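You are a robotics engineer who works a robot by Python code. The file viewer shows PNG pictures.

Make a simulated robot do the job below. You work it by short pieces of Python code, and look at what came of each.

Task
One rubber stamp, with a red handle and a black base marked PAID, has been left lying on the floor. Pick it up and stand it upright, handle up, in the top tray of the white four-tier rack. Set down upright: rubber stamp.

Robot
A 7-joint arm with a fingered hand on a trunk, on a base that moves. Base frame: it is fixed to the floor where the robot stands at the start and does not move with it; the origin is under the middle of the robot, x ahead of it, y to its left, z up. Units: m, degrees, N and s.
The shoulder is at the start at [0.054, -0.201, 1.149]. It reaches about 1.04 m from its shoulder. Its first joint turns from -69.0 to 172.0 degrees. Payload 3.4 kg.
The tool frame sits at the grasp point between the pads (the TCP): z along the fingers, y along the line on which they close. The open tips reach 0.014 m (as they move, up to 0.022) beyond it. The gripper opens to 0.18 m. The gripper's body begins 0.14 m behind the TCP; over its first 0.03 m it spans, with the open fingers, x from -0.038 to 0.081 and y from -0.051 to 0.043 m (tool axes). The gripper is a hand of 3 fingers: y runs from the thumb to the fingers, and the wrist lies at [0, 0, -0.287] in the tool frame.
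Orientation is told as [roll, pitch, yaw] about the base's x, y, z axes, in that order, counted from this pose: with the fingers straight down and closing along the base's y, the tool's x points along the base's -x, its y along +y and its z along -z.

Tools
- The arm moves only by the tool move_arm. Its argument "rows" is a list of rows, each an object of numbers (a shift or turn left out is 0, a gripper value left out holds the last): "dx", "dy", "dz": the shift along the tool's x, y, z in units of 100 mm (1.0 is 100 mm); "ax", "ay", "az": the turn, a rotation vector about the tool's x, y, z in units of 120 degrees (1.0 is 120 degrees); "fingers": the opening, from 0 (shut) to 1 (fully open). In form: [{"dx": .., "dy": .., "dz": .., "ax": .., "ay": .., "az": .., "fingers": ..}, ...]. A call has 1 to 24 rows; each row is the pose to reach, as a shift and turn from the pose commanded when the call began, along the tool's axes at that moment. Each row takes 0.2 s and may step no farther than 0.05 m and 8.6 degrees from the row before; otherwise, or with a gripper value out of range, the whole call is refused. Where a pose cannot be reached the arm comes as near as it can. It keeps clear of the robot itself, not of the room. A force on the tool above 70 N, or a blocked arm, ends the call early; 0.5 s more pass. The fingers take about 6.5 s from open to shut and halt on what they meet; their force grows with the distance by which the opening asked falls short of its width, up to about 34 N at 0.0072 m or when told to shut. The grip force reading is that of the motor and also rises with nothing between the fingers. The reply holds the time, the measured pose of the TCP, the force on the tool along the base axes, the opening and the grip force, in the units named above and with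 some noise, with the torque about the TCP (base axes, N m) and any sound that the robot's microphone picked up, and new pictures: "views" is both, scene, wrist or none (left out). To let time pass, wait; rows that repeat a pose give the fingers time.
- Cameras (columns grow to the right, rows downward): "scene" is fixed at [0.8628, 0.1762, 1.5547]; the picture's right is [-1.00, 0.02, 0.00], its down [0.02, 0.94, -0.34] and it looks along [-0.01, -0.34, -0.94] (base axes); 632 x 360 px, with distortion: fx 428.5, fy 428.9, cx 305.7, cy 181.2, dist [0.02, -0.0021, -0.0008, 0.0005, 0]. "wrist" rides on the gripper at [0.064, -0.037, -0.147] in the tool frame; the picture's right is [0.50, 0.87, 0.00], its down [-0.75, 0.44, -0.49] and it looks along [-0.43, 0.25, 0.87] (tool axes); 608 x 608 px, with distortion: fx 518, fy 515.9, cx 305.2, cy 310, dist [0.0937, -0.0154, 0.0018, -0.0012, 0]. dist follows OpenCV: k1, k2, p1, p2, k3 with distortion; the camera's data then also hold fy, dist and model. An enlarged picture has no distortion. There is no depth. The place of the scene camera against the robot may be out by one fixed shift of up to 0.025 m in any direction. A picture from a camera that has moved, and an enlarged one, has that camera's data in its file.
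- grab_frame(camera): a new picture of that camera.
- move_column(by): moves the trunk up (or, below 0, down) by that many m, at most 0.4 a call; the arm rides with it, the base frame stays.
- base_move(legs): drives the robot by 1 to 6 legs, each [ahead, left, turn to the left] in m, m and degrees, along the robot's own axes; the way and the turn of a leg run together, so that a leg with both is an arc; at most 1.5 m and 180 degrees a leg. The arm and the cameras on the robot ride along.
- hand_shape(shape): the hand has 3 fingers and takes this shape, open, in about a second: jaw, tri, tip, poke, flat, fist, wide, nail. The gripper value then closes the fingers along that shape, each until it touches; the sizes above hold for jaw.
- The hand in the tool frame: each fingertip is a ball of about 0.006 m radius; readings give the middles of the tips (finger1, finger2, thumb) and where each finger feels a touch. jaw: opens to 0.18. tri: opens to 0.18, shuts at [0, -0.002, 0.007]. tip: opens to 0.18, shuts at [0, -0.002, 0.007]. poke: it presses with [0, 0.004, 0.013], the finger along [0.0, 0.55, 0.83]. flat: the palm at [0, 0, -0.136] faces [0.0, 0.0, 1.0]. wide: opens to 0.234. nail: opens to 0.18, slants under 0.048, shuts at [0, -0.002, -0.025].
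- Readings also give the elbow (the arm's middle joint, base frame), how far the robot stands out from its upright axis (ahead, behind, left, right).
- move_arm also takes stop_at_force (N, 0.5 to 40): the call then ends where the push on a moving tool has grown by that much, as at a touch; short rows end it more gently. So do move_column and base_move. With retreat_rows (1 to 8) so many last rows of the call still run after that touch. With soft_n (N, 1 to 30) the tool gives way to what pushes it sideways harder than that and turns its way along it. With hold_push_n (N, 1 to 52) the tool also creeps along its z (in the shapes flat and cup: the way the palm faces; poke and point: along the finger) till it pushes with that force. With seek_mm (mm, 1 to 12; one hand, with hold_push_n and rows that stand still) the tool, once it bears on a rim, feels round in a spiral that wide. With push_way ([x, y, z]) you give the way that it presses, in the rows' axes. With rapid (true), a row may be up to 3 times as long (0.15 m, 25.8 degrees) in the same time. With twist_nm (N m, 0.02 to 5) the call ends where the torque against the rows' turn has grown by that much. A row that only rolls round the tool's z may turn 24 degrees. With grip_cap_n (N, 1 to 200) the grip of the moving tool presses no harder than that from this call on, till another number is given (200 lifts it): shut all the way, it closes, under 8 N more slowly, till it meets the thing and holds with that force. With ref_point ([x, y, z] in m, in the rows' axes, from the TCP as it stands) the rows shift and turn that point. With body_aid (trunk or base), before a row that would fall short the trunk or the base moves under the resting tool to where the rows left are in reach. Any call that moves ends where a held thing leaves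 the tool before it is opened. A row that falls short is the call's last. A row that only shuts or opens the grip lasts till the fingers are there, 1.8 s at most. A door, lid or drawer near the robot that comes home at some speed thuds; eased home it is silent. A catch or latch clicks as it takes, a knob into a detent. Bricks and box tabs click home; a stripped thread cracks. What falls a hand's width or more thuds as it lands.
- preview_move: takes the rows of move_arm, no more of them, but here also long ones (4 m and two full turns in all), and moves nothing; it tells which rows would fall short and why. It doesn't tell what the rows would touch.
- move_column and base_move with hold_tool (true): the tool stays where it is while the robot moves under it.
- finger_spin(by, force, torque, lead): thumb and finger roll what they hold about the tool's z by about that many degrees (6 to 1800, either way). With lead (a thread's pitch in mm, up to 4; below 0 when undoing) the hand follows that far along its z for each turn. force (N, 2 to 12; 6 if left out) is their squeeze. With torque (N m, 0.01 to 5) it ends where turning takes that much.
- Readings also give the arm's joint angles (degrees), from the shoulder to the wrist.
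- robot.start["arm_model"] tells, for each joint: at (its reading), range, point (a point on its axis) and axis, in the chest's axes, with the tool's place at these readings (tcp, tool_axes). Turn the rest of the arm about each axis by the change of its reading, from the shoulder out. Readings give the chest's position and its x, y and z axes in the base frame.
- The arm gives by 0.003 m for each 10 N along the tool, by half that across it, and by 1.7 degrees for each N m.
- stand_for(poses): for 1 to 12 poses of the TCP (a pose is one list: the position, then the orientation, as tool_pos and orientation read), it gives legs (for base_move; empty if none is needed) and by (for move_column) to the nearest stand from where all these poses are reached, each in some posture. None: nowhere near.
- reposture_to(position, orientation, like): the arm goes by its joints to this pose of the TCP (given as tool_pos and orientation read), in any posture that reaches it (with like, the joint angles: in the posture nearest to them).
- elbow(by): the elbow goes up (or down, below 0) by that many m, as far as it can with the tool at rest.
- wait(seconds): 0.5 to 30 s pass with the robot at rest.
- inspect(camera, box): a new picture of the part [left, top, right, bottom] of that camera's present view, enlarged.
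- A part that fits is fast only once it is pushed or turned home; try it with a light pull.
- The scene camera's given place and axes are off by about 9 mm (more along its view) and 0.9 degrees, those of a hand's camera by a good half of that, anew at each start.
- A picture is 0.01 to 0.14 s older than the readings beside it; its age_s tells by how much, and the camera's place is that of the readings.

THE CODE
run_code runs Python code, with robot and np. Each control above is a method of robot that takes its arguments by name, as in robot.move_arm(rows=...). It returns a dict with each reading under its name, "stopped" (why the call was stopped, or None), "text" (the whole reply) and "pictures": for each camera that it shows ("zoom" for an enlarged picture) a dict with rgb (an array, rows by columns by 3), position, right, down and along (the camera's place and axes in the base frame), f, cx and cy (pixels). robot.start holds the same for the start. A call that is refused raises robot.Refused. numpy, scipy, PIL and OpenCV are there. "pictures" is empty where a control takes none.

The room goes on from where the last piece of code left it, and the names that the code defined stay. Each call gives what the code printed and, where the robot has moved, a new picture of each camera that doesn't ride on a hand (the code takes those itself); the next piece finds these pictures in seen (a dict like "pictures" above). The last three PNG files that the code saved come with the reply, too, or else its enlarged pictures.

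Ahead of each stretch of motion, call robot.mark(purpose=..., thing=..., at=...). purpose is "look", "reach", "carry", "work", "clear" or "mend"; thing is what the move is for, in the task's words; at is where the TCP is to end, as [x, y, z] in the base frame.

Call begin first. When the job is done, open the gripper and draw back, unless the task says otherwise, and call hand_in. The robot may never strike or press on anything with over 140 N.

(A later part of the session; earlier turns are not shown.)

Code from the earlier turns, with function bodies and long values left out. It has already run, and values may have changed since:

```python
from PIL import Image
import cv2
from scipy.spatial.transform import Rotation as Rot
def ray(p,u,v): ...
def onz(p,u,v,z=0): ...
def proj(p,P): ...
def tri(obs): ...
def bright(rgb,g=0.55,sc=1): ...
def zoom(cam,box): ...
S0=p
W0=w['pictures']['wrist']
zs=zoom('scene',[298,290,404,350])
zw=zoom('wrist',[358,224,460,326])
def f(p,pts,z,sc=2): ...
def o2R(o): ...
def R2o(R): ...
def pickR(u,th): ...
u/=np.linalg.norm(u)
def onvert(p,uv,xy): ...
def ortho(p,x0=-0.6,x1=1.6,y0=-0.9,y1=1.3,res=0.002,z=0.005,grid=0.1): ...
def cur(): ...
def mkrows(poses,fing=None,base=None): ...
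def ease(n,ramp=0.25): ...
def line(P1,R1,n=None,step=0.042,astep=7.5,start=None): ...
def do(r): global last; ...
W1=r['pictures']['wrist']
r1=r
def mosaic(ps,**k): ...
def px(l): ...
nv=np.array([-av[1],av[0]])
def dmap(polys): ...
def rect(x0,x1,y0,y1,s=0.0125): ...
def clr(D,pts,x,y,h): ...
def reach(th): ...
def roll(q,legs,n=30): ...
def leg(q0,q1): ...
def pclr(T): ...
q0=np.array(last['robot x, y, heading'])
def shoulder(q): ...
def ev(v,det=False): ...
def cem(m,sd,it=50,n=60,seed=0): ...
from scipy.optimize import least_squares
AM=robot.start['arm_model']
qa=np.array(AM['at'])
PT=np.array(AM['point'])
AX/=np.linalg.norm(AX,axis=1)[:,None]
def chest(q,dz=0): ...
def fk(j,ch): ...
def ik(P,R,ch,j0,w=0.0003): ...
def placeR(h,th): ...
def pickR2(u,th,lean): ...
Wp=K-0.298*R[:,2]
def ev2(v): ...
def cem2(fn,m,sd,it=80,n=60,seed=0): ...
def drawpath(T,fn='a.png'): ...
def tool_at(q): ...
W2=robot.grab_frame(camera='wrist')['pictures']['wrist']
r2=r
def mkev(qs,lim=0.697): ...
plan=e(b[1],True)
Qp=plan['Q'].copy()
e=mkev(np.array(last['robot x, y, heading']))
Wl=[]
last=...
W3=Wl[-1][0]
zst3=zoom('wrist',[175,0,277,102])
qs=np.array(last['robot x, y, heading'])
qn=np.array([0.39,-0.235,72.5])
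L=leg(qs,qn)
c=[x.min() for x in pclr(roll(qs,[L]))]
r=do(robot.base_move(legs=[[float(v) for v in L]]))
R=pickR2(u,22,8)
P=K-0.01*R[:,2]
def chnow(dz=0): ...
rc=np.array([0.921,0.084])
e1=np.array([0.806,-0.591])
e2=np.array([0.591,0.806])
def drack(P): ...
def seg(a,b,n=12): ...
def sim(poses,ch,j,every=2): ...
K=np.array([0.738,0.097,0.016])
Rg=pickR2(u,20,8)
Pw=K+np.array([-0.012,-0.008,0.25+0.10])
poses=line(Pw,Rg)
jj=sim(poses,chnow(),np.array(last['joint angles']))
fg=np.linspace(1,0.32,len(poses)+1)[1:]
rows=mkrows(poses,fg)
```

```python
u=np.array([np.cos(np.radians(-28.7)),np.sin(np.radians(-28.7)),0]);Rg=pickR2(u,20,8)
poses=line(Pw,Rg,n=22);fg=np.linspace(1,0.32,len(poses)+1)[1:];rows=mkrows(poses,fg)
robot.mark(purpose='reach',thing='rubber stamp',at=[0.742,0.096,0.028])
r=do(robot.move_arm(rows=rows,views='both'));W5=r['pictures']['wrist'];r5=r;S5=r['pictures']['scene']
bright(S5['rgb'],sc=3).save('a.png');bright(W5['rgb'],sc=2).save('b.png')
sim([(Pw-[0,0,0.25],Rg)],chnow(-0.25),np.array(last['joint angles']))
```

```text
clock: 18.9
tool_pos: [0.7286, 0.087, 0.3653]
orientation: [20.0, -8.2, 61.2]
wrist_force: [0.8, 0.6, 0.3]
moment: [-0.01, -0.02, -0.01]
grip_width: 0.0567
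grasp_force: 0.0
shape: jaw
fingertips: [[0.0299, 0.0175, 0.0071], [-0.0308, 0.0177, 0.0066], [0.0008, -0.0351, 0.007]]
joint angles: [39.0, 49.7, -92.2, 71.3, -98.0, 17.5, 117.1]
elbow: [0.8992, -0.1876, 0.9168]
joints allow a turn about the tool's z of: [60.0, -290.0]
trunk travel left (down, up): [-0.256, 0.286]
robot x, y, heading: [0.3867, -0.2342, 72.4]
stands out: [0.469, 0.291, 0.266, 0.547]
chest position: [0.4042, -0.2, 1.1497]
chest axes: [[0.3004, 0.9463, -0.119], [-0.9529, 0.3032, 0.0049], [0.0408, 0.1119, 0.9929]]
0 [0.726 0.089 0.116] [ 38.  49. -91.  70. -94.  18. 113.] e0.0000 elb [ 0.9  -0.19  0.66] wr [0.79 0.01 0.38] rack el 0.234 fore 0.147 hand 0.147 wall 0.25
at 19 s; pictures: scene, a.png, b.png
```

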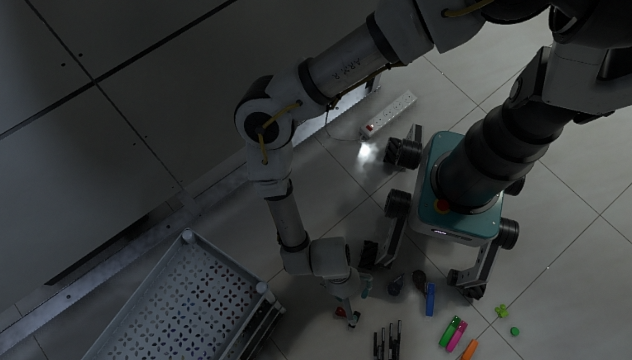

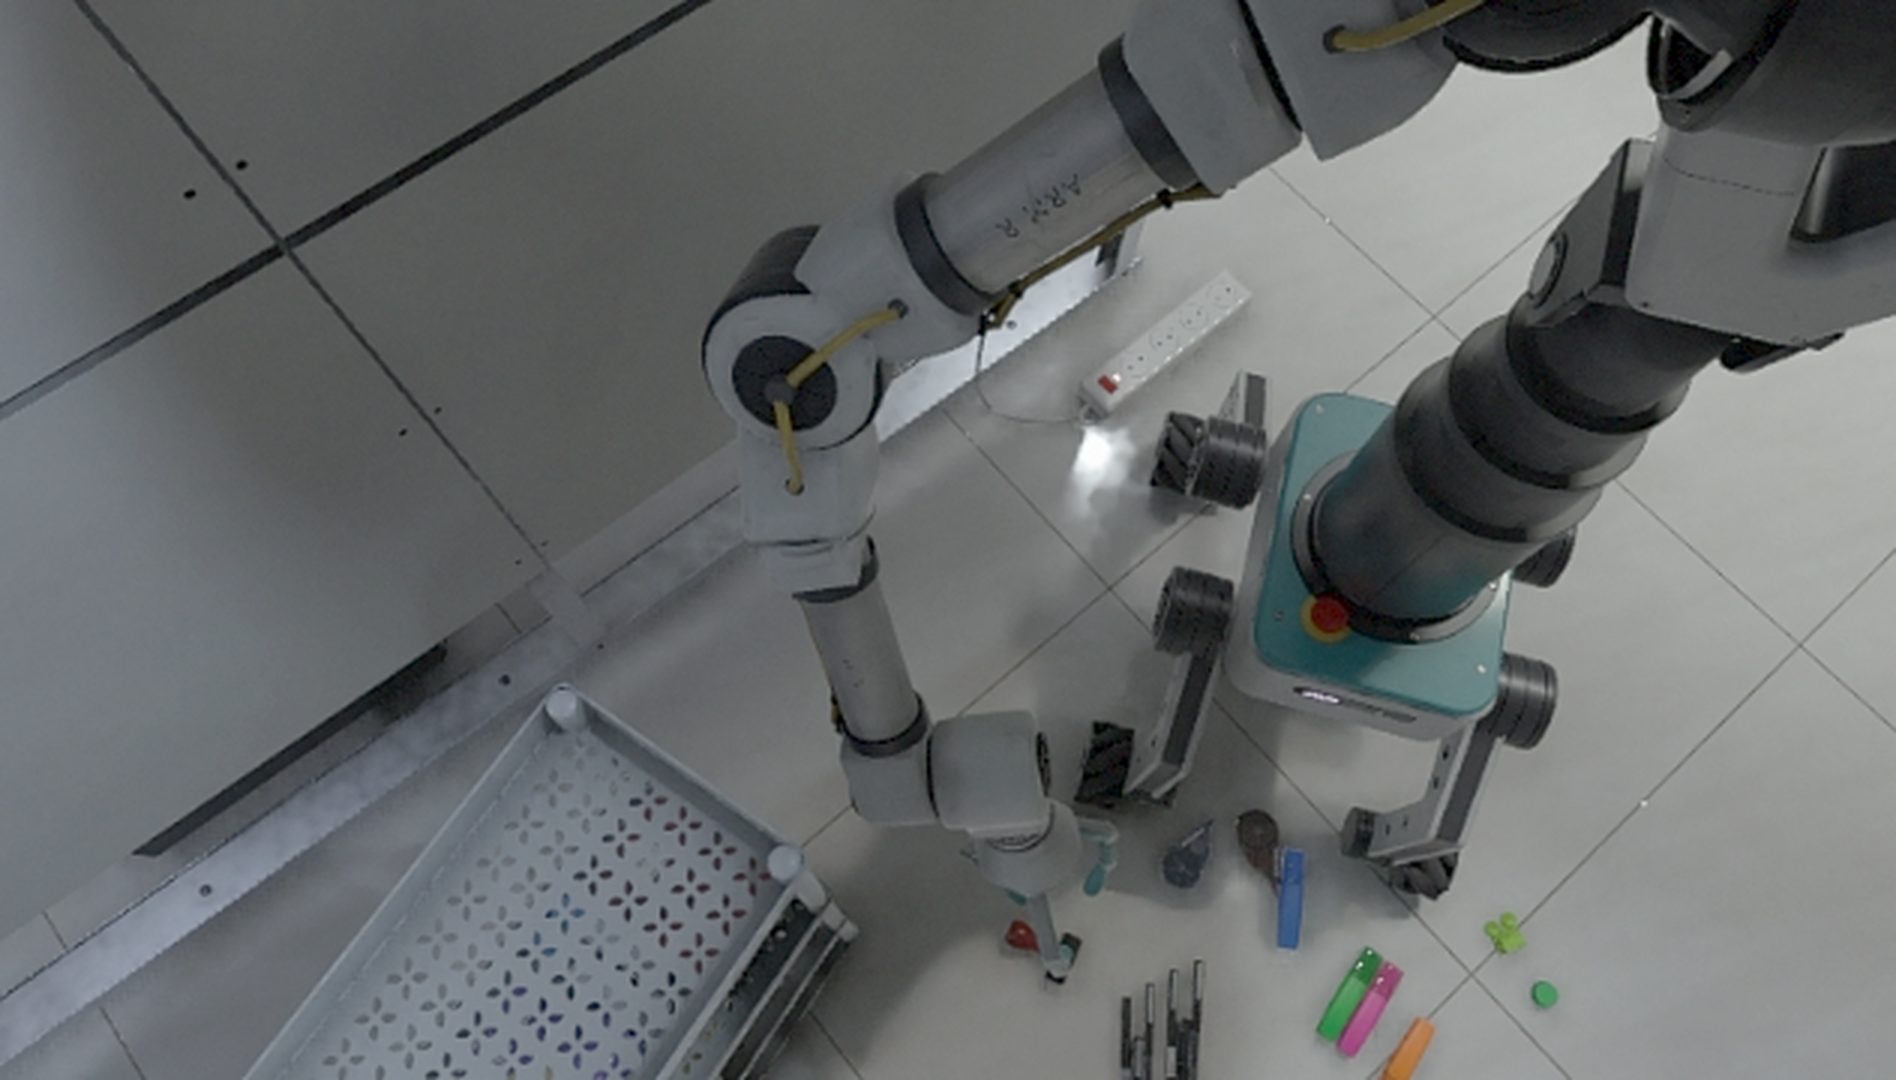

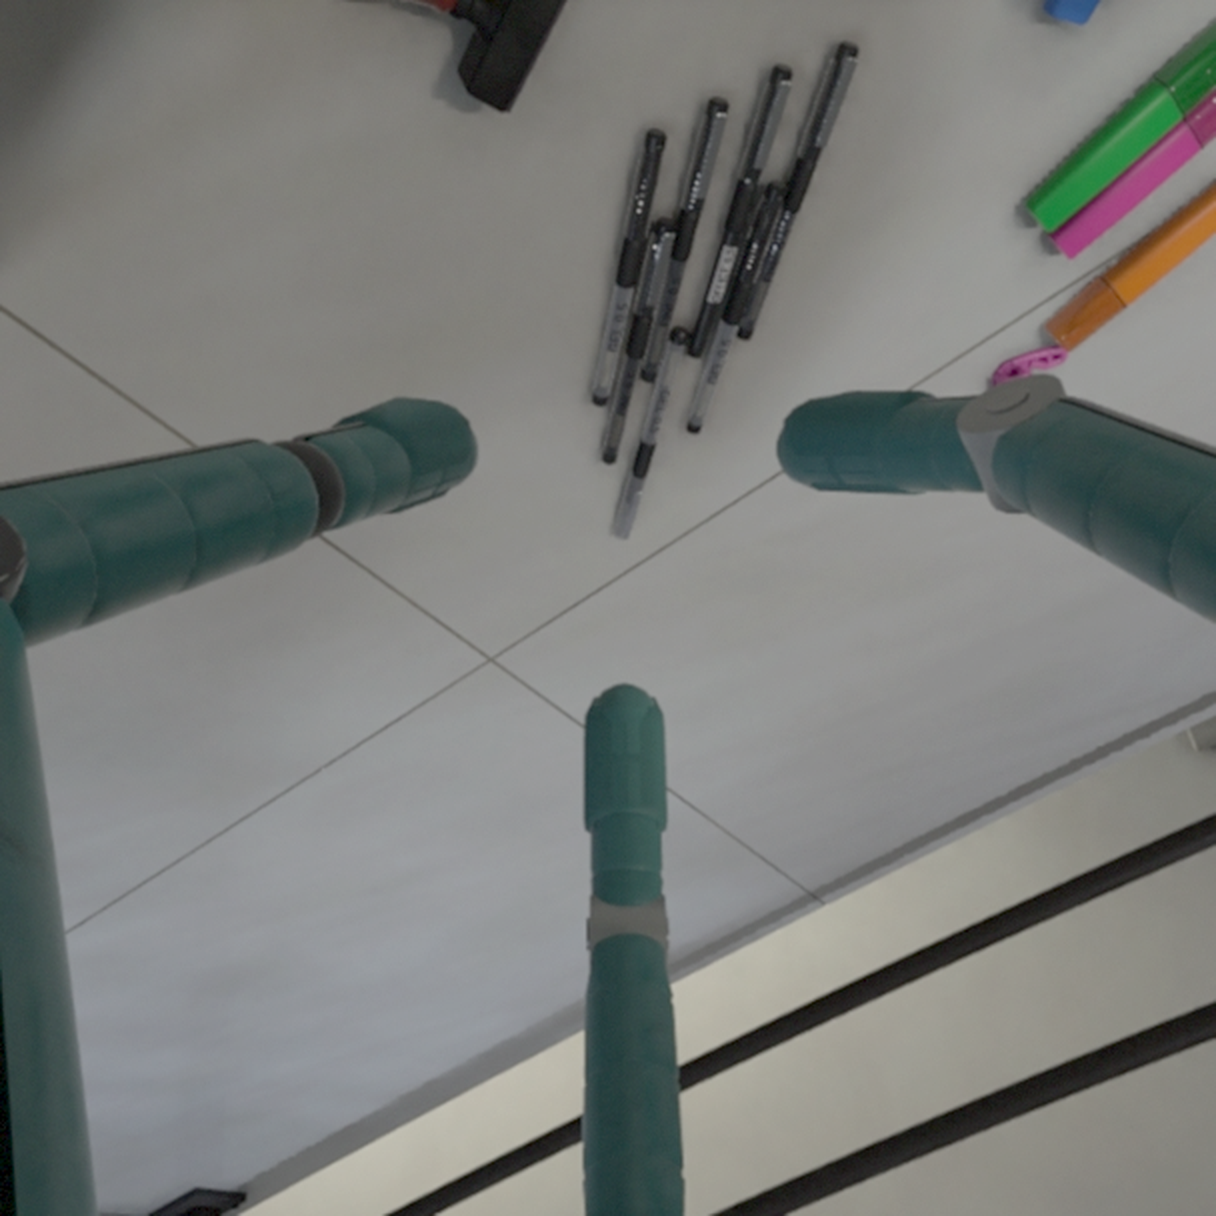

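```python
FE=PT[4]+AX[4]*((PT[5]-PT[4])@AX[4])
def fk2(j,ch):
    t,R=ch[0].copy(),ch[1].copy();pts=[]
    for i in range(7):
        pts.append(t+R@PT[i])
        if i==4: fe=t+R@FE
        Ri=cv2.Rodrigues(AX[i]*np.radians(j[i]-qa[i]))[0];t=t+R@(PT[i]-Ri@PT[i]);R=R@Ri
    return t+R@np.array(AM['tcp']),np.array(pts),fe
def sim(poses,ch,j,every=2):
    for i,(P,R) in enumerate(poses):
        j,e=ik(P,R,ch,j);p_,pts,fe=fk2(j,ch);el,wr=pts[3],pts[5]
        if i%every==0 or i==len(poses)-1:
            print(i,P.round(3),j.round(),'e%.4f'%e,'elb',el.round(2),'fe',fe.round(3),'rack el %.3f fore %.3f hand %.3f'%(drack(el)[0],drack(seg(pts[4],fe)).min(),drack(seg(wr,p_)).min()),'wall %.2f'%(el[:2]@nv+0.945))
    return j
p_,pts,fe=fk2(np.array(last['joint angles']),chnow());print('fe',fe,proj(S5,fe)*3,drack(fe),'corner',onz(S5,857/3,818/3,fe[2]),drack(onz(S5,857/3,818/3,fe[2])))
sim(line(K-0.012*Rg[:,2],Rg,start=(Pw-[0,0,0.25],Rg),n=4),chnow(-0.25),np.array(last['joint angles']),every=1)
zf5=zoom('wrist',[180,160,440,420]);bright(zf5['rgb'],sc=2).save('c.png')
assert drack(fe)[0]>0.075
robot.mark(purpose='reach',thing='rubber stamp',at=[0.742,0.096,0.028])
r=do(robot.move_column(by=-0.25));r6=r
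W6=robot.grab_frame(camera='wrist')['pictures']['wrist'];bright(W6['rgb'],sc=2).save('b.png')
zz=zoom('scene',[220,230,430,350]);bright(zz['rgb'],sc=2).save('a.png')
```

```text
fe [0.8551 0.0069 0.621 ] [[923.782  757.6572]] [0.1013] corner [0.9038 0.0495 0.621 ] [0.038]
0 [0.729 0.09  0.1  ] [ 35.  47. -89.  66. -89.  17. 106.] e0.0000 elb [ 0.88 -0.19  0.65] fe [ 0.859 -0.001  0.348] rack el 0.243 fore 0.105 hand 0.145 wall 0.25
1 [0.733 0.091 0.072] [ 31.  43. -83.  58. -81.  18.  93.] e0.0000 elb [ 0.86 -0.2   0.62] fe [ 0.859 -0.013  0.317] rack el 0.261 fore 0.115 hand 0.140 wall 0.26
2 [0.738 0.093 0.043] [ 26.  38. -77.  49. -74.  19.  80.] e0.0000 elb [ 0.83 -0.2   0.6 ] fe [ 0.856 -0.025  0.287] rack el 0.279 fore 0.126 hand 0.135 wall 0.28
3 [0.741 0.094 0.027] [ 25.  35. -73.  43. -71.  21.  72.] e0.0000 elb [ 0.81 -0.2   0.58] fe [ 0.853 -0.03   0.27 ] rack el 0.289 fore 0.133 hand 0.132 wall 0.29
clock: 22.6
tool_pos: [0.7262, 0.0897, 0.1168]
orientation: [20.0, -7.9, 61.5]
wrist_force: [0.7, -0.1, 0.8]
moment: [0.05, 0.03, -0.02]
grip_width: 0.0567
grasp_force: 0.1
shape: jaw
fingertips: [[0.0299, 0.0175, 0.0071], [-0.0308, 0.0177, 0.0066], [0.0008, -0.0351, 0.007]]
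joint angles: [19.7, 49.2, -37.7, 87.3, -124.2, 31.3, 113.0]
elbow: [0.8887, -0.2405, 0.6239]
trunk travel left (down, up): [-0.006, 0.536]
robot x, y, heading: [0.3867, -0.2341, 72.4]
stands out: [0.599, 0.29, 0.266, 0.566]
chest position: [0.443, -0.0772, 0.8997]
chest axes: [[0.2511, 0.7984, -0.5472], [-0.9529, 0.3031, 0.005], [0.1699, 0.5202, 0.837]]
at 23 s; pictures: scene, c.png, b.png, a.png
```

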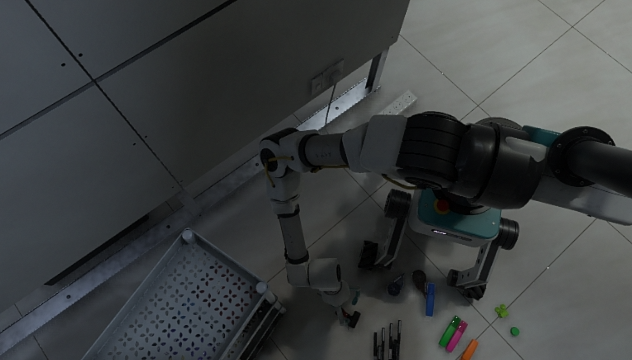

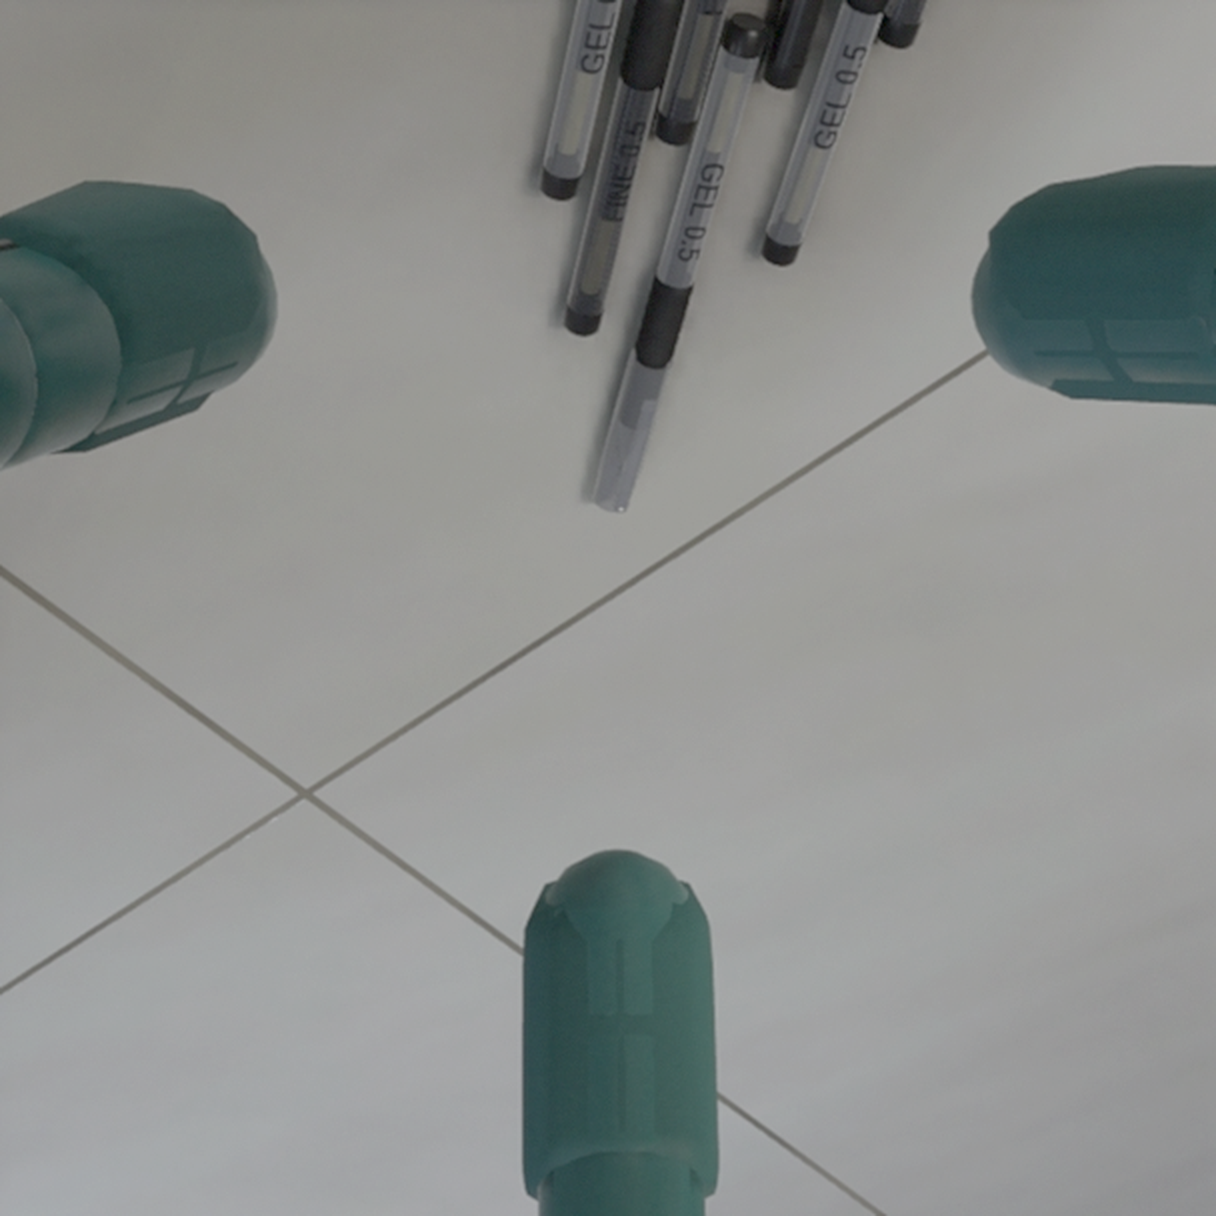

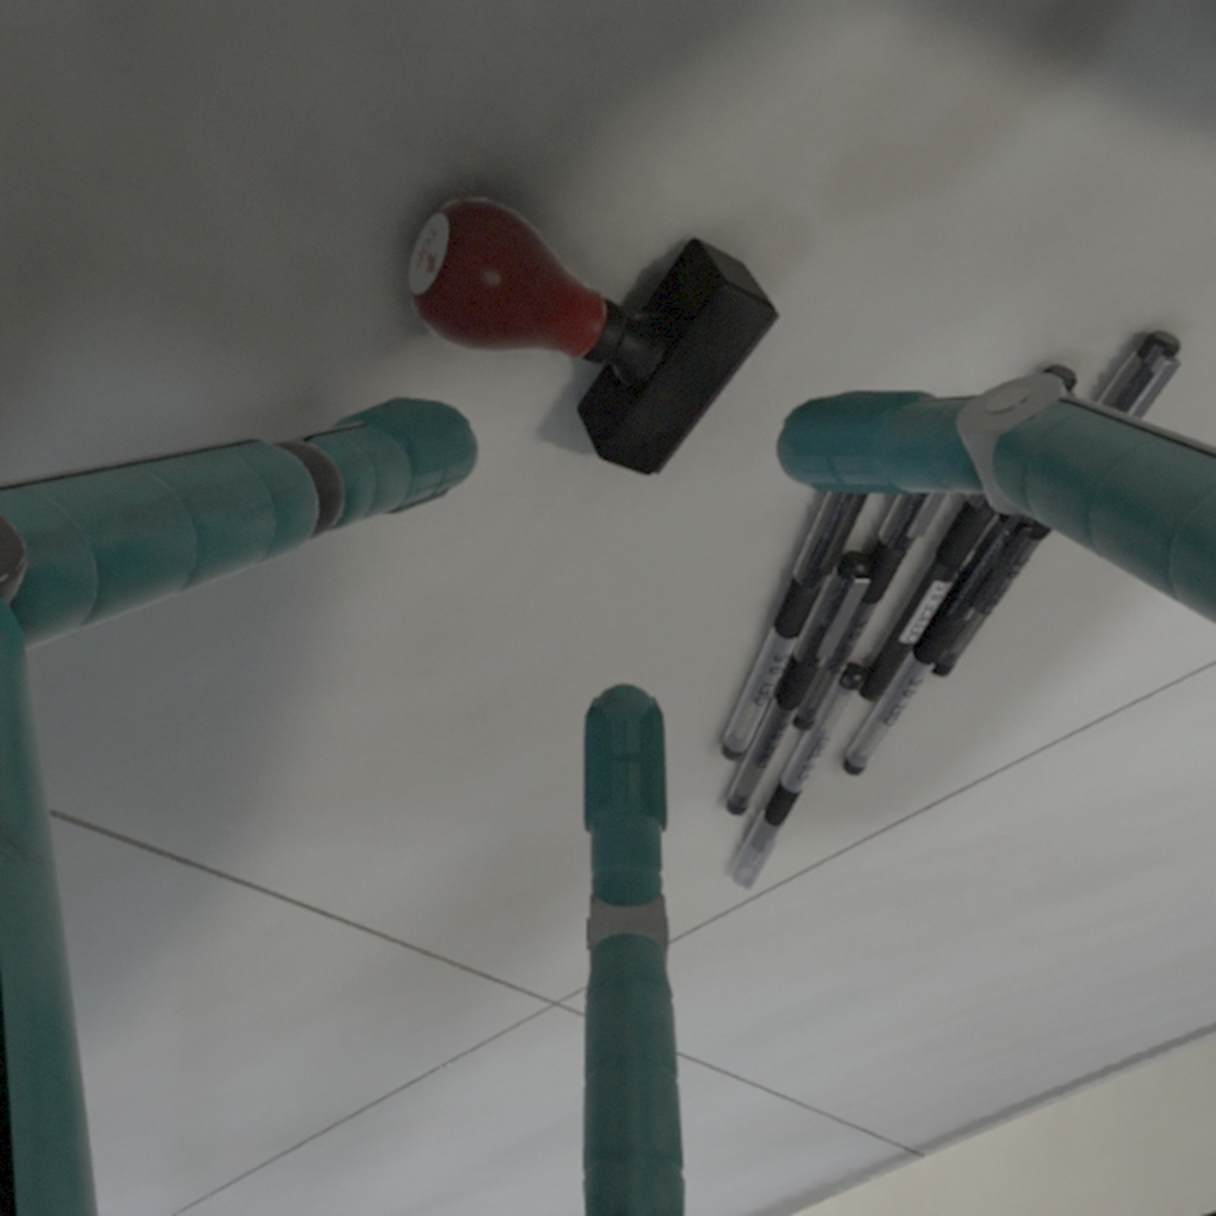

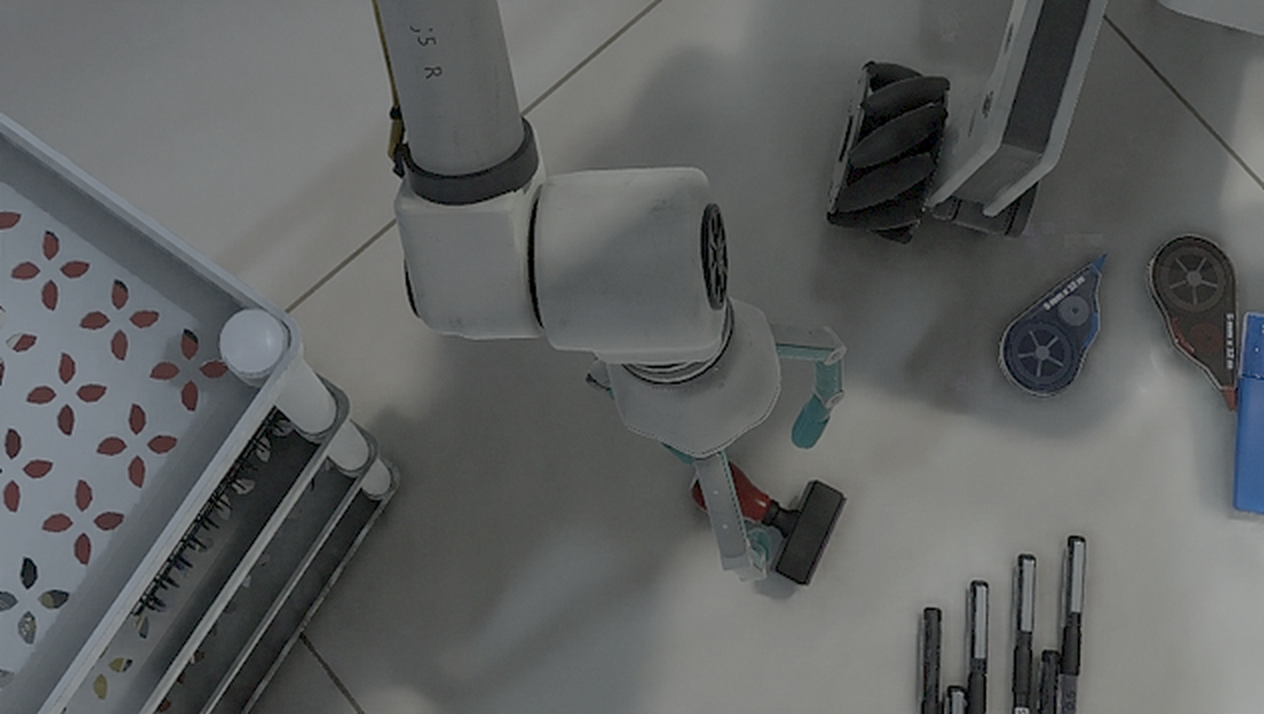

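```python
z6=zoom('wrist',[195,70,405,280]);bright(z6['rgb'],g=0.45,sc=2).save('a.png')
P,R=cur();print(R.T@(W6['position']-P),R.T@W6['along'])
P5,R5=np.array(r5['tool_pos']),o2R(r5['orientation']);print(R5.T@(W5['position']-P5),R5.T@W5['along'], R5.T@(zf5['position']-P5))
print(proj(zf5,P5+np.array(r5['fingertips'])@R5.T)*2)
for i in range(3):
    w=robot.grab_frame(camera='wrist')['pictures']['wrist'];print(w['position'],w['along'])
z6b=zoom('wrist',[240,330,460,550]);bright(z6b['rgb'],sc=2).save('b.png')
```

```text
[ 0.063  -0.0368 -0.1463] [-0.4247  0.2485  0.8706]
[ 0.0634 -0.0362 -0.1472] [-0.4243  0.2454  0.8716] [ 0.0634 -0.0362 -0.1472]
[[1029.6396  297.5937]
 [ 577.9286  950.4122]
 [ 126.5464  282.1303]]
[ 0.7626 -0.0206  0.2319] [-0.2181  0.7117 -0.6678]
[ 0.7626 -0.0206  0.2319] [-0.2181  0.7117 -0.6678]
[ 0.7626 -0.0206  0.2319] [-0.2181  0.7117 -0.6678]
at 23 s; pictures: a.png, b.png
```

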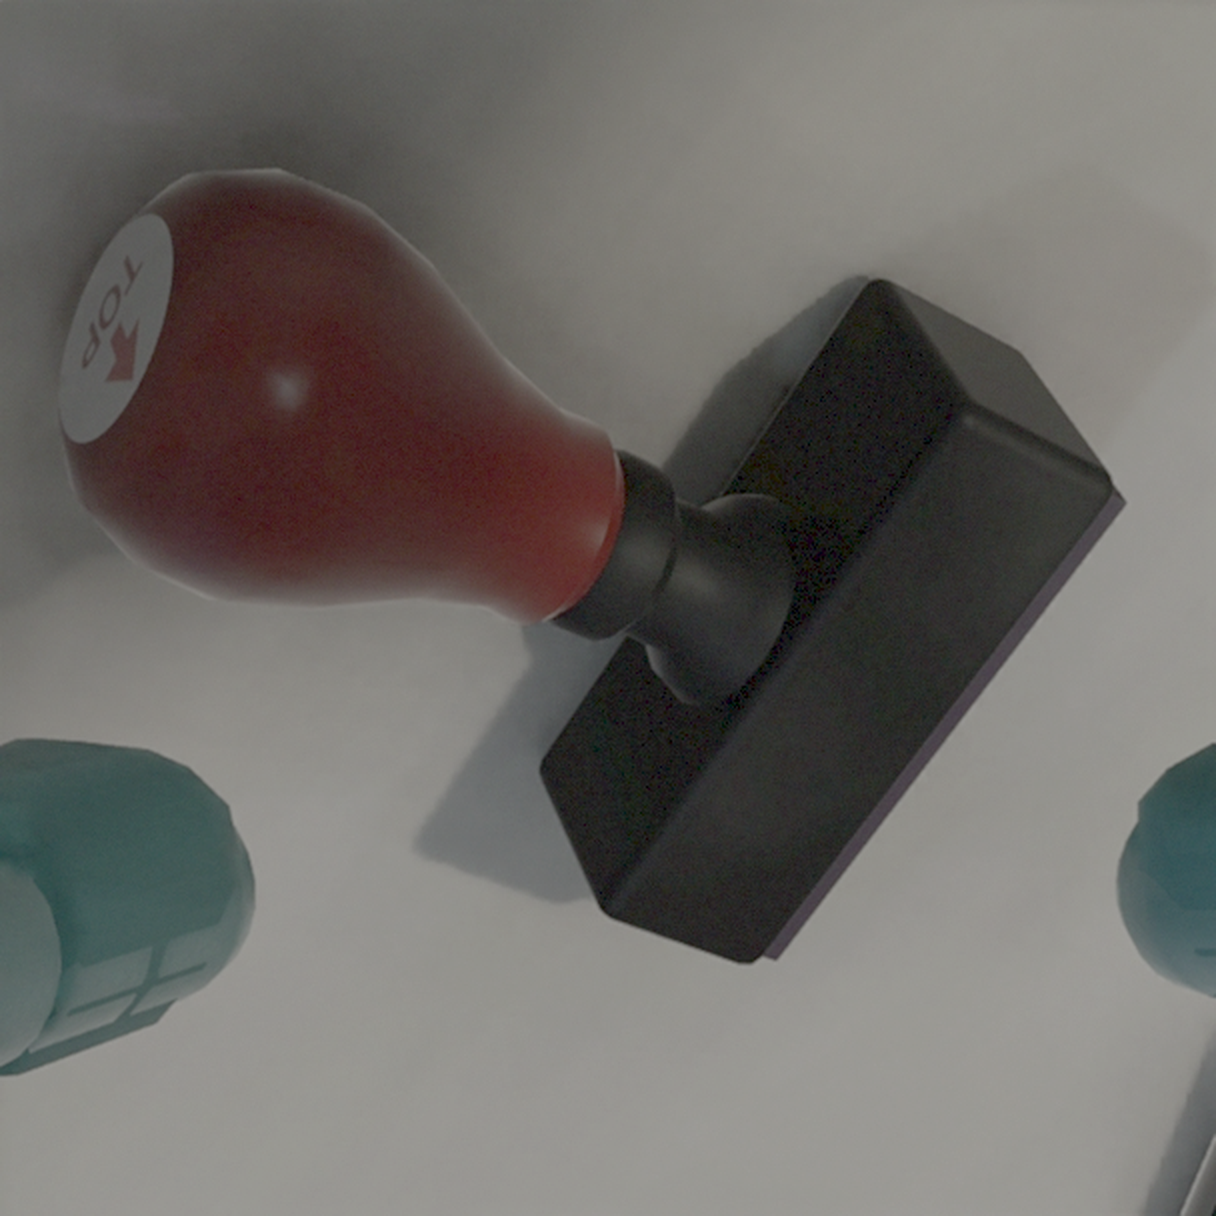

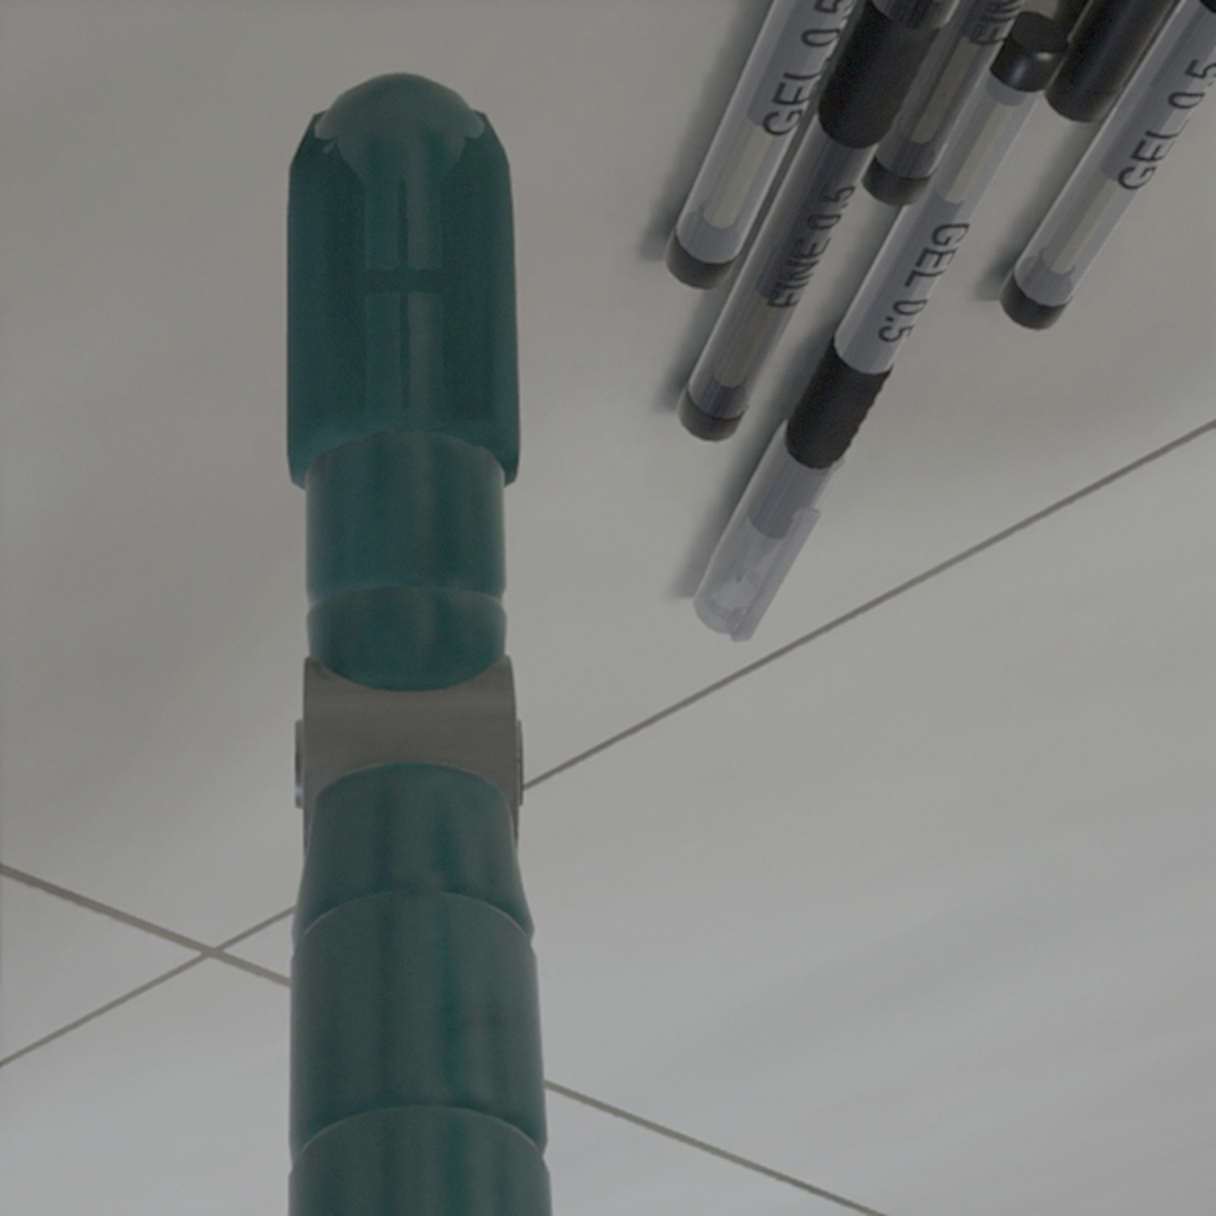

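```python
W4=Wl[-1][0]
def adj(p,c,n=None):
    q=dict(p);Rc=np.stack([p['right'],p['down'],p['along']],1);pos=np.array(p['position'])+Rc@c[3:6];Rc=Rc@cv2.Rodrigues(np.array(c[:3],float))[0]
    if n is not None: Rc=cv2.Rodrigues(np.array(n[:3],float))[0]@Rc;pos=pos+n[3:6]
    q['position']=pos;q['right'],q['down'],q['along']=Rc.T;return q
# nominal camera in tool frame
Rt=[];pt=[]
for w_,r_ in [(W0,robot.start),(W1,r1),(W2,r2),(W5,r5),(W6,r6)]+Wl:
    R_=o2R(r_['orientation']);Rt.append(R_.T@np.stack([w_['right'],w_['down'],w_['along']],1));pt.append(R_.T@(w_['position']-r_['tool_pos']))
Rt=Rot.from_matrix(Rt).mean().as_matrix();pt=np.mean(pt,0);print(pt,Rt.T)
def intool(p):
    q=dict(p);q['position']=pt;q['right'],q['down'],q['along']=Rt.T;return q
def stampframe(s):
    x,y,z,yaw,tilt=s[:5];a=np.array([np.cos(yaw)*np.cos(tilt),np.sin(yaw)*np.cos(tilt),np.sin(tilt)]);l=np.array([-np.sin(yaw),np.cos(yaw),0]);return np.array([x,y,z]),a,l,np.cross(a,l)
def spts(o,a,l,w,dm):
    L,Wd,H,T=dm
    d={}
    for n,(sl,sa) in dict(b1=(-1,1),b2=(-1,0),b3=(1,0),b4=(1,1)).items():
        d[n]=o+l*sl*L/2+a*sa*H+w*Wd/2;d[n+'l']=d[n]-w*Wd
    d['top']=o+a*T;return d
views=['0','1','2','3','4','5','6']
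fobs=[('0',W0,'A',(1101,691)),('1',W1,'A',(266,577)),('2',W2,'A',(126,181)),('5',zf5,'A',(305,793)),('6',z6b,'A',(213,952)),
('1',W1,'B',(752,423)),('2',W2,'B',(738,254)),('3',W3,'B',(556,531)),('4',W4,'B',(639,497)),('0',W0,'C',(523,261)),('3',W3,'C',(937,56)),('3',W3,'D',(917,778)),('4',W4,'D',(891,821)),
('s',S0,'C',(1109.5*2/3,587.5*2/3)),('s',S0,'B',(1472*2/3,975*2/3)),('s',S0,'D',(1800*2/3,645*2/3))]
sobs=[('6',z6,dict(b1=(968,407),b2=(1117,482),b3=(755,970),b4=(605,917),b1l=(876,272),b2l=(1020,351),b4l=(537,768),top=(117,329))),
('0',zw,dict(b1=(619,500),b2=(705,452),b3=(827,679),b4=(741,724),b1l=(589,458),b2l=(675,408))),
('s',zs,dict(b1=(689,244),b2=(748,276),b3=(668,458),b4=(605,427),top=(451,235))),
('3',zst3,dict(b4=(419,402),b1=(770,501),b2=(751,630),b3=(399,528),b4l=(440,388),b1l=(787,488),top=(676,11)))]
tips=np.array([[0.0304,0.01755,0.007],[-0.0304,0.01755,0.007],[0,-0.0351,0.007]]);tuv=np.array([(1069,295),(617,930),(180,297)])
def unpack(v): return v[:6],v[6:12],dict(zip(views,v[12:54].reshape(7,6))),dict(zip('ABCD',v[54:62].reshape(4,2))),v[62:]
def resid(v):
    cw_,cs_,nz,F,s=unpack(v);out=[cw_[:3]/0.007,cw_[3:]/0.004,cs_[:3]/0.012,cs_[3:]/0.015]
    cam=lambda k,p:adj(p,cs_) if k=='s' else adj(p,cw_,nz[k])
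    for k in views: out.append(nz[k]/(np.array([.002,.002,.002,.0006,.0006,.0006]) if k in'456' else np.array([.002,.002,.003,.002,.002,.0006])))
    for k,p,n,uv in fobs: out.append((proj(cam(k,p),np.append(F[n],0))[0]-(np.array(uv)-0.5)/2)/0.6)
    sp_=spts(*stampframe(s),s[5:])
    for k,p,d in sobs:
        c=cam(k,p)
        for n,uv in d.items(): out.append((proj(c,sp_[n])[0]-(np.array(uv)-0.5)/2)/(2 if k=='6' else 1))
    out.append(((proj(adj(intool(zf5),cw_),tips)-tuv/2)/3).ravel());out.append([min(sp_['b2l'][2],sp_['b1l'][2])/0.0003])
    return np.concatenate(out)
v0=np.concatenate([np.zeros(54),[.697,.515,.234,.147,.61,-.32,-.23,-.22],[0.68,0.128,0.012,-0.5,0.05,0.054,0.024,0.018,0.08]])
sol=least_squares(resid,v0,x_scale=0.001);CWc,CSc,NZ,F,sS=unpack(sol.x);sd=np.sqrt(np.diag(np.linalg.inv(sol.jac.T@sol.jac)))
print('chi2',2*sol.cost,len(sol.fun)-len(v0));print('wrist',CWc,sd[:6]);print('scene',CSc);print(NZ['6']);print('stamp',sS,sd[62:],np.degrees(sS[3:5]))
o,a,l,w_=stampframe(sS);c6=adj(z6,CWc,NZ['6'])
# radius profile from the outline
def prof(c,uv):
    O,d=ray(c,uv[0]/2,uv[1]/2);n=np.cross(d,a);n/=np.linalg.norm(n);t=np.linalg.lstsq(np.stack([a,-d],1),O-o,rcond=None)[0];return round(t[0],4),round((O-o)@n,4)
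print([prof(c6,uv) for uv in [(190,174),(278,168),(360,202),(430,262),(500,355),(560,407),(608,432)]])
print([prof(c6,uv) for uv in [(80,502),(135,563),(220,600),(320,606),(430,600),(490,607),(530,623)]])
print('top',o+a*sS[8])
ct=adj(intool(W6),CWc)
for uv in [(437,452),(312,488),(-15,560)]:
    O,d=ray(ct,uv[0]/2,uv[1]/2);print('thumb joint',O-d*O[0]/d[0])
```

```text
[ 0.0638 -0.0371 -0.1471] [[ 0.4995  0.8663 -0.0005]
 [-0.7546  0.4348 -0.4915]
 [-0.4256  0.2459  0.8709]]
chi2 45.42694257832275 74
wrist [-0.0009  0.0095  0.0018 -0.0042  0.0008 -0.0041] [0.0014 0.002  0.003  0.0004 0.0004 0.001 ]
scene [0.0034 0.0088 0.0102 0.0044 0.0005 0.0173]
[-0.0013 -0.0002 -0.0011  0.0003 -0.0002 -0.0002]
stamp [ 0.6773  0.1244  0.011  -0.4992  0.0716  0.0549  0.0219  0.018   0.0784] [0.0008 0.0008 0.0003 0.0039 0.0072 0.0002 0.0004 0.0002 0.0003] [-28.6036   4.1003]
[(np.float64(0.0774), np.float64(0.0124)), (np.float64(0.0713), np.float64(0.0155)), (np.float64(0.0642), np.float64(0.016)), (np.float64(0.0568), np.float64(0.0143)), (np.float64(0.0479), np.float64(0.0102)), (np.float64(0.041), np.float64(0.0086)), (np.float64(0.036), np.float64(0.0084))]
[(np.float64(0.0768), np.float64(-0.013)), (np.float64(0.0711), np.float64(-0.0157)), (np.float64(0.0633), np.float64(-0.016)), (np.float64(0.0549), np.float64(-0.0135)), (np.float64(0.0457), np.float64(-0.0098)), (np.float64(0.0401), np.float64(-0.0084)), (np.float64(0.036), np.float64(-0.0084))]
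top [0.746  0.087  0.0166]
thumb joint [ 0.     -0.0348  0.0054]
thumb joint [ 0.     -0.0477 -0.0255]
thumb joint [ 0.     -0.0672 -0.0664]
at 23 s; pictures: none, as the robot has not moved
```

```python
def toolfromcam(p,n=None):
    q=adj(p,np.zeros(6),n);Rc=np.stack([q['right'],q['down'],q['along']],1);R=Rot.from_matrix(Rc@Rt.T).as_matrix();return q['position']-R@pt,R
u=np.array([a[0],a[1],0]);u/=np.linalg.norm(u);Rg=pickR2(u,16,8)
Cg=o+a*0.0634+w_*0.002;Pg=Cg-0.007*Rg[:,2];print(Cg,Pg,toolfromcam(W6,NZ['6'])[0])
base=toolfromcam(W6,NZ['6'])
poses=line(Pg+[0,0,0.024],Rg,n=6,start=base);sim(poses,chnow(),np.array(last['joint angles']),every=1)
rows=mkrows(poses,np.linspace(0.32,0.26,7)[1:],base=base)
pv=robot.preview_move(rows=rows+mkrows([(Pg,Rg)],base=base))['text'];print(pv);assert 'every row is in reach' in pv
robot.mark(purpose='reach',thing='rubber stamp',at=[float(v) for v in Pg.round(3)])
r=do(robot.move_arm(rows=rows,views='wrist'));r7=r;W7=r['pictures']['wrist']
z7=zoom('wrist',[170,110,490,430])
PROF=[(0.018,0.009),(0.024,0.006),(0.029,0.006),(0.03,0.0075),(0.035,0.0075),(0.036,0.0084),(0.0405,0.0085),(0.047,0.01),(0.056,0.0139),(0.064,0.016),(0.071,0.0156),(0.0765,0.0127),(0.0784,0.009)]
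def overlay(p,c,fr,fn,g=0.5):
    o,a,l,w=fr;im=np.array(bright(p['rgb'],g=g,sc=2));d=spts(o,a,l,w,sS[5:])
    for e_ in [('b1','b2'),('b2','b3'),('b3','b4'),('b4','b1'),('b1','b1l'),('b2','b2l'),('b4','b4l'),('b1l','b2l'),('b1l','b4l')]:
        cv2.polylines(im,[(proj(c,[d[e_[0]],d[e_[1]]])*2+0.5).round().astype(np.int32)],False,(0,255,0),1)
    t=np.linspace(0,2*np.pi,40)[:,None]
    for s_,r_ in PROF[5:]:cv2.polylines(im,[(proj(c,o+a*s_+r_*(np.cos(t)*l+np.sin(t)*w))*2+0.5).round().astype(np.int32)],True,(255,255,0),1)
    Image.fromarray(im).save(fn)
overlay(z7,adj(z7,CWc),(o,a,l,w_),'a.png');print(toolfromcam(W7)[0])
```

```text
[0.7327 0.0942 0.0175] [0.7339 0.0925 0.0242] [0.7262 0.0905 0.1162]
0 [0.727 0.091 0.11 ] [  21.   48.  -38.   85. -123.   31.  111.] e0.0000 elb [ 0.88 -0.24  0.62] fe [0.858 0.008 0.361] rack el 0.280 fore 0.099 hand 0.146 wall 0.22
1 [0.728 0.091 0.097] [  22.   47.  -39.   82. -123.   30.  110.] e0.0000 elb [ 0.88 -0.23  0.61] fe [0.856 0.008 0.349] rack el 0.281 fore 0.099 hand 0.147 wall 0.23
2 [0.73  0.091 0.082] [  22.   45.  -39.   79. -124.   30.  110.] e0.0000 elb [ 0.87 -0.23  0.6 ] fe [0.854 0.009 0.337] rack el 0.281 fore 0.100 hand 0.147 wall 0.24
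3 [0.732 0.092 0.068] [  23.   43.  -40.   76. -125.   29.  109.] e0.0000 elb [ 0.86 -0.22  0.6 ] fe [0.852 0.01  0.324] rack el 0.281 fore 0.101 hand 0.148 wall 0.25
4 [0.733 0.092 0.054] [  24.   41.  -40.   73. -125.   29.  108.] e0.0000 elb [ 0.85 -0.21  0.59] fe [0.85  0.011 0.313] rack el 0.280 fore 0.102 hand 0.149 wall 0.25
5 [0.734 0.092 0.048] [  25.   41.  -40.   72. -125.   29.  108.] e0.0000 elb [ 0.85 -0.21  0.59] fe [0.849 0.011 0.307] rack el 0.280 fore 0.102 hand 0.150 wall 0.26
every row is in reach
fingertips at the last pose, as now bent (base frame): [[0.705, 0.075, 0.019], [0.734, 0.128, 0.027], [0.765, 0.078, 0.009]]
clock: 24.9
tool_pos: [0.7349, 0.0917, 0.0492]
orientation: [15.9, -8.2, 61.1]
wrist_force: [0.9, 0.2, -0.2]
moment: [-0.01, 0.02, -0.04]
grip_width: 0.0466
grasp_force: 0.2
shape: jaw
fingertips: [[0.0263, 0.0156, 0.0073], [-0.0255, 0.0155, 0.0072], [-0.0003, -0.0298, 0.0081]]
joint angles: [23.4, 40.9, -38.8, 73.9, -127.9, 29.3, 109.4]
elbow: [0.8525, -0.2184, 0.5859]
joints allow a turn about the tool's z of: [130.0, -360.0]
trunk travel left (down, up): [-0.006, 0.536]
robot x, y, heading: [0.3867, -0.2342, 72.4]
stands out: [0.599, 0.29, 0.266, 0.524]
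chest position: [0.4427, -0.0772, 0.8996]
chest axes: [[0.2512, 0.7983, -0.5473], [-0.9529, 0.3031, 0.0047], [0.1697, 0.5204, 0.8369]]
[0.7355 0.0915 0.0491]
at 25 s; pictures: scene, a.png
```

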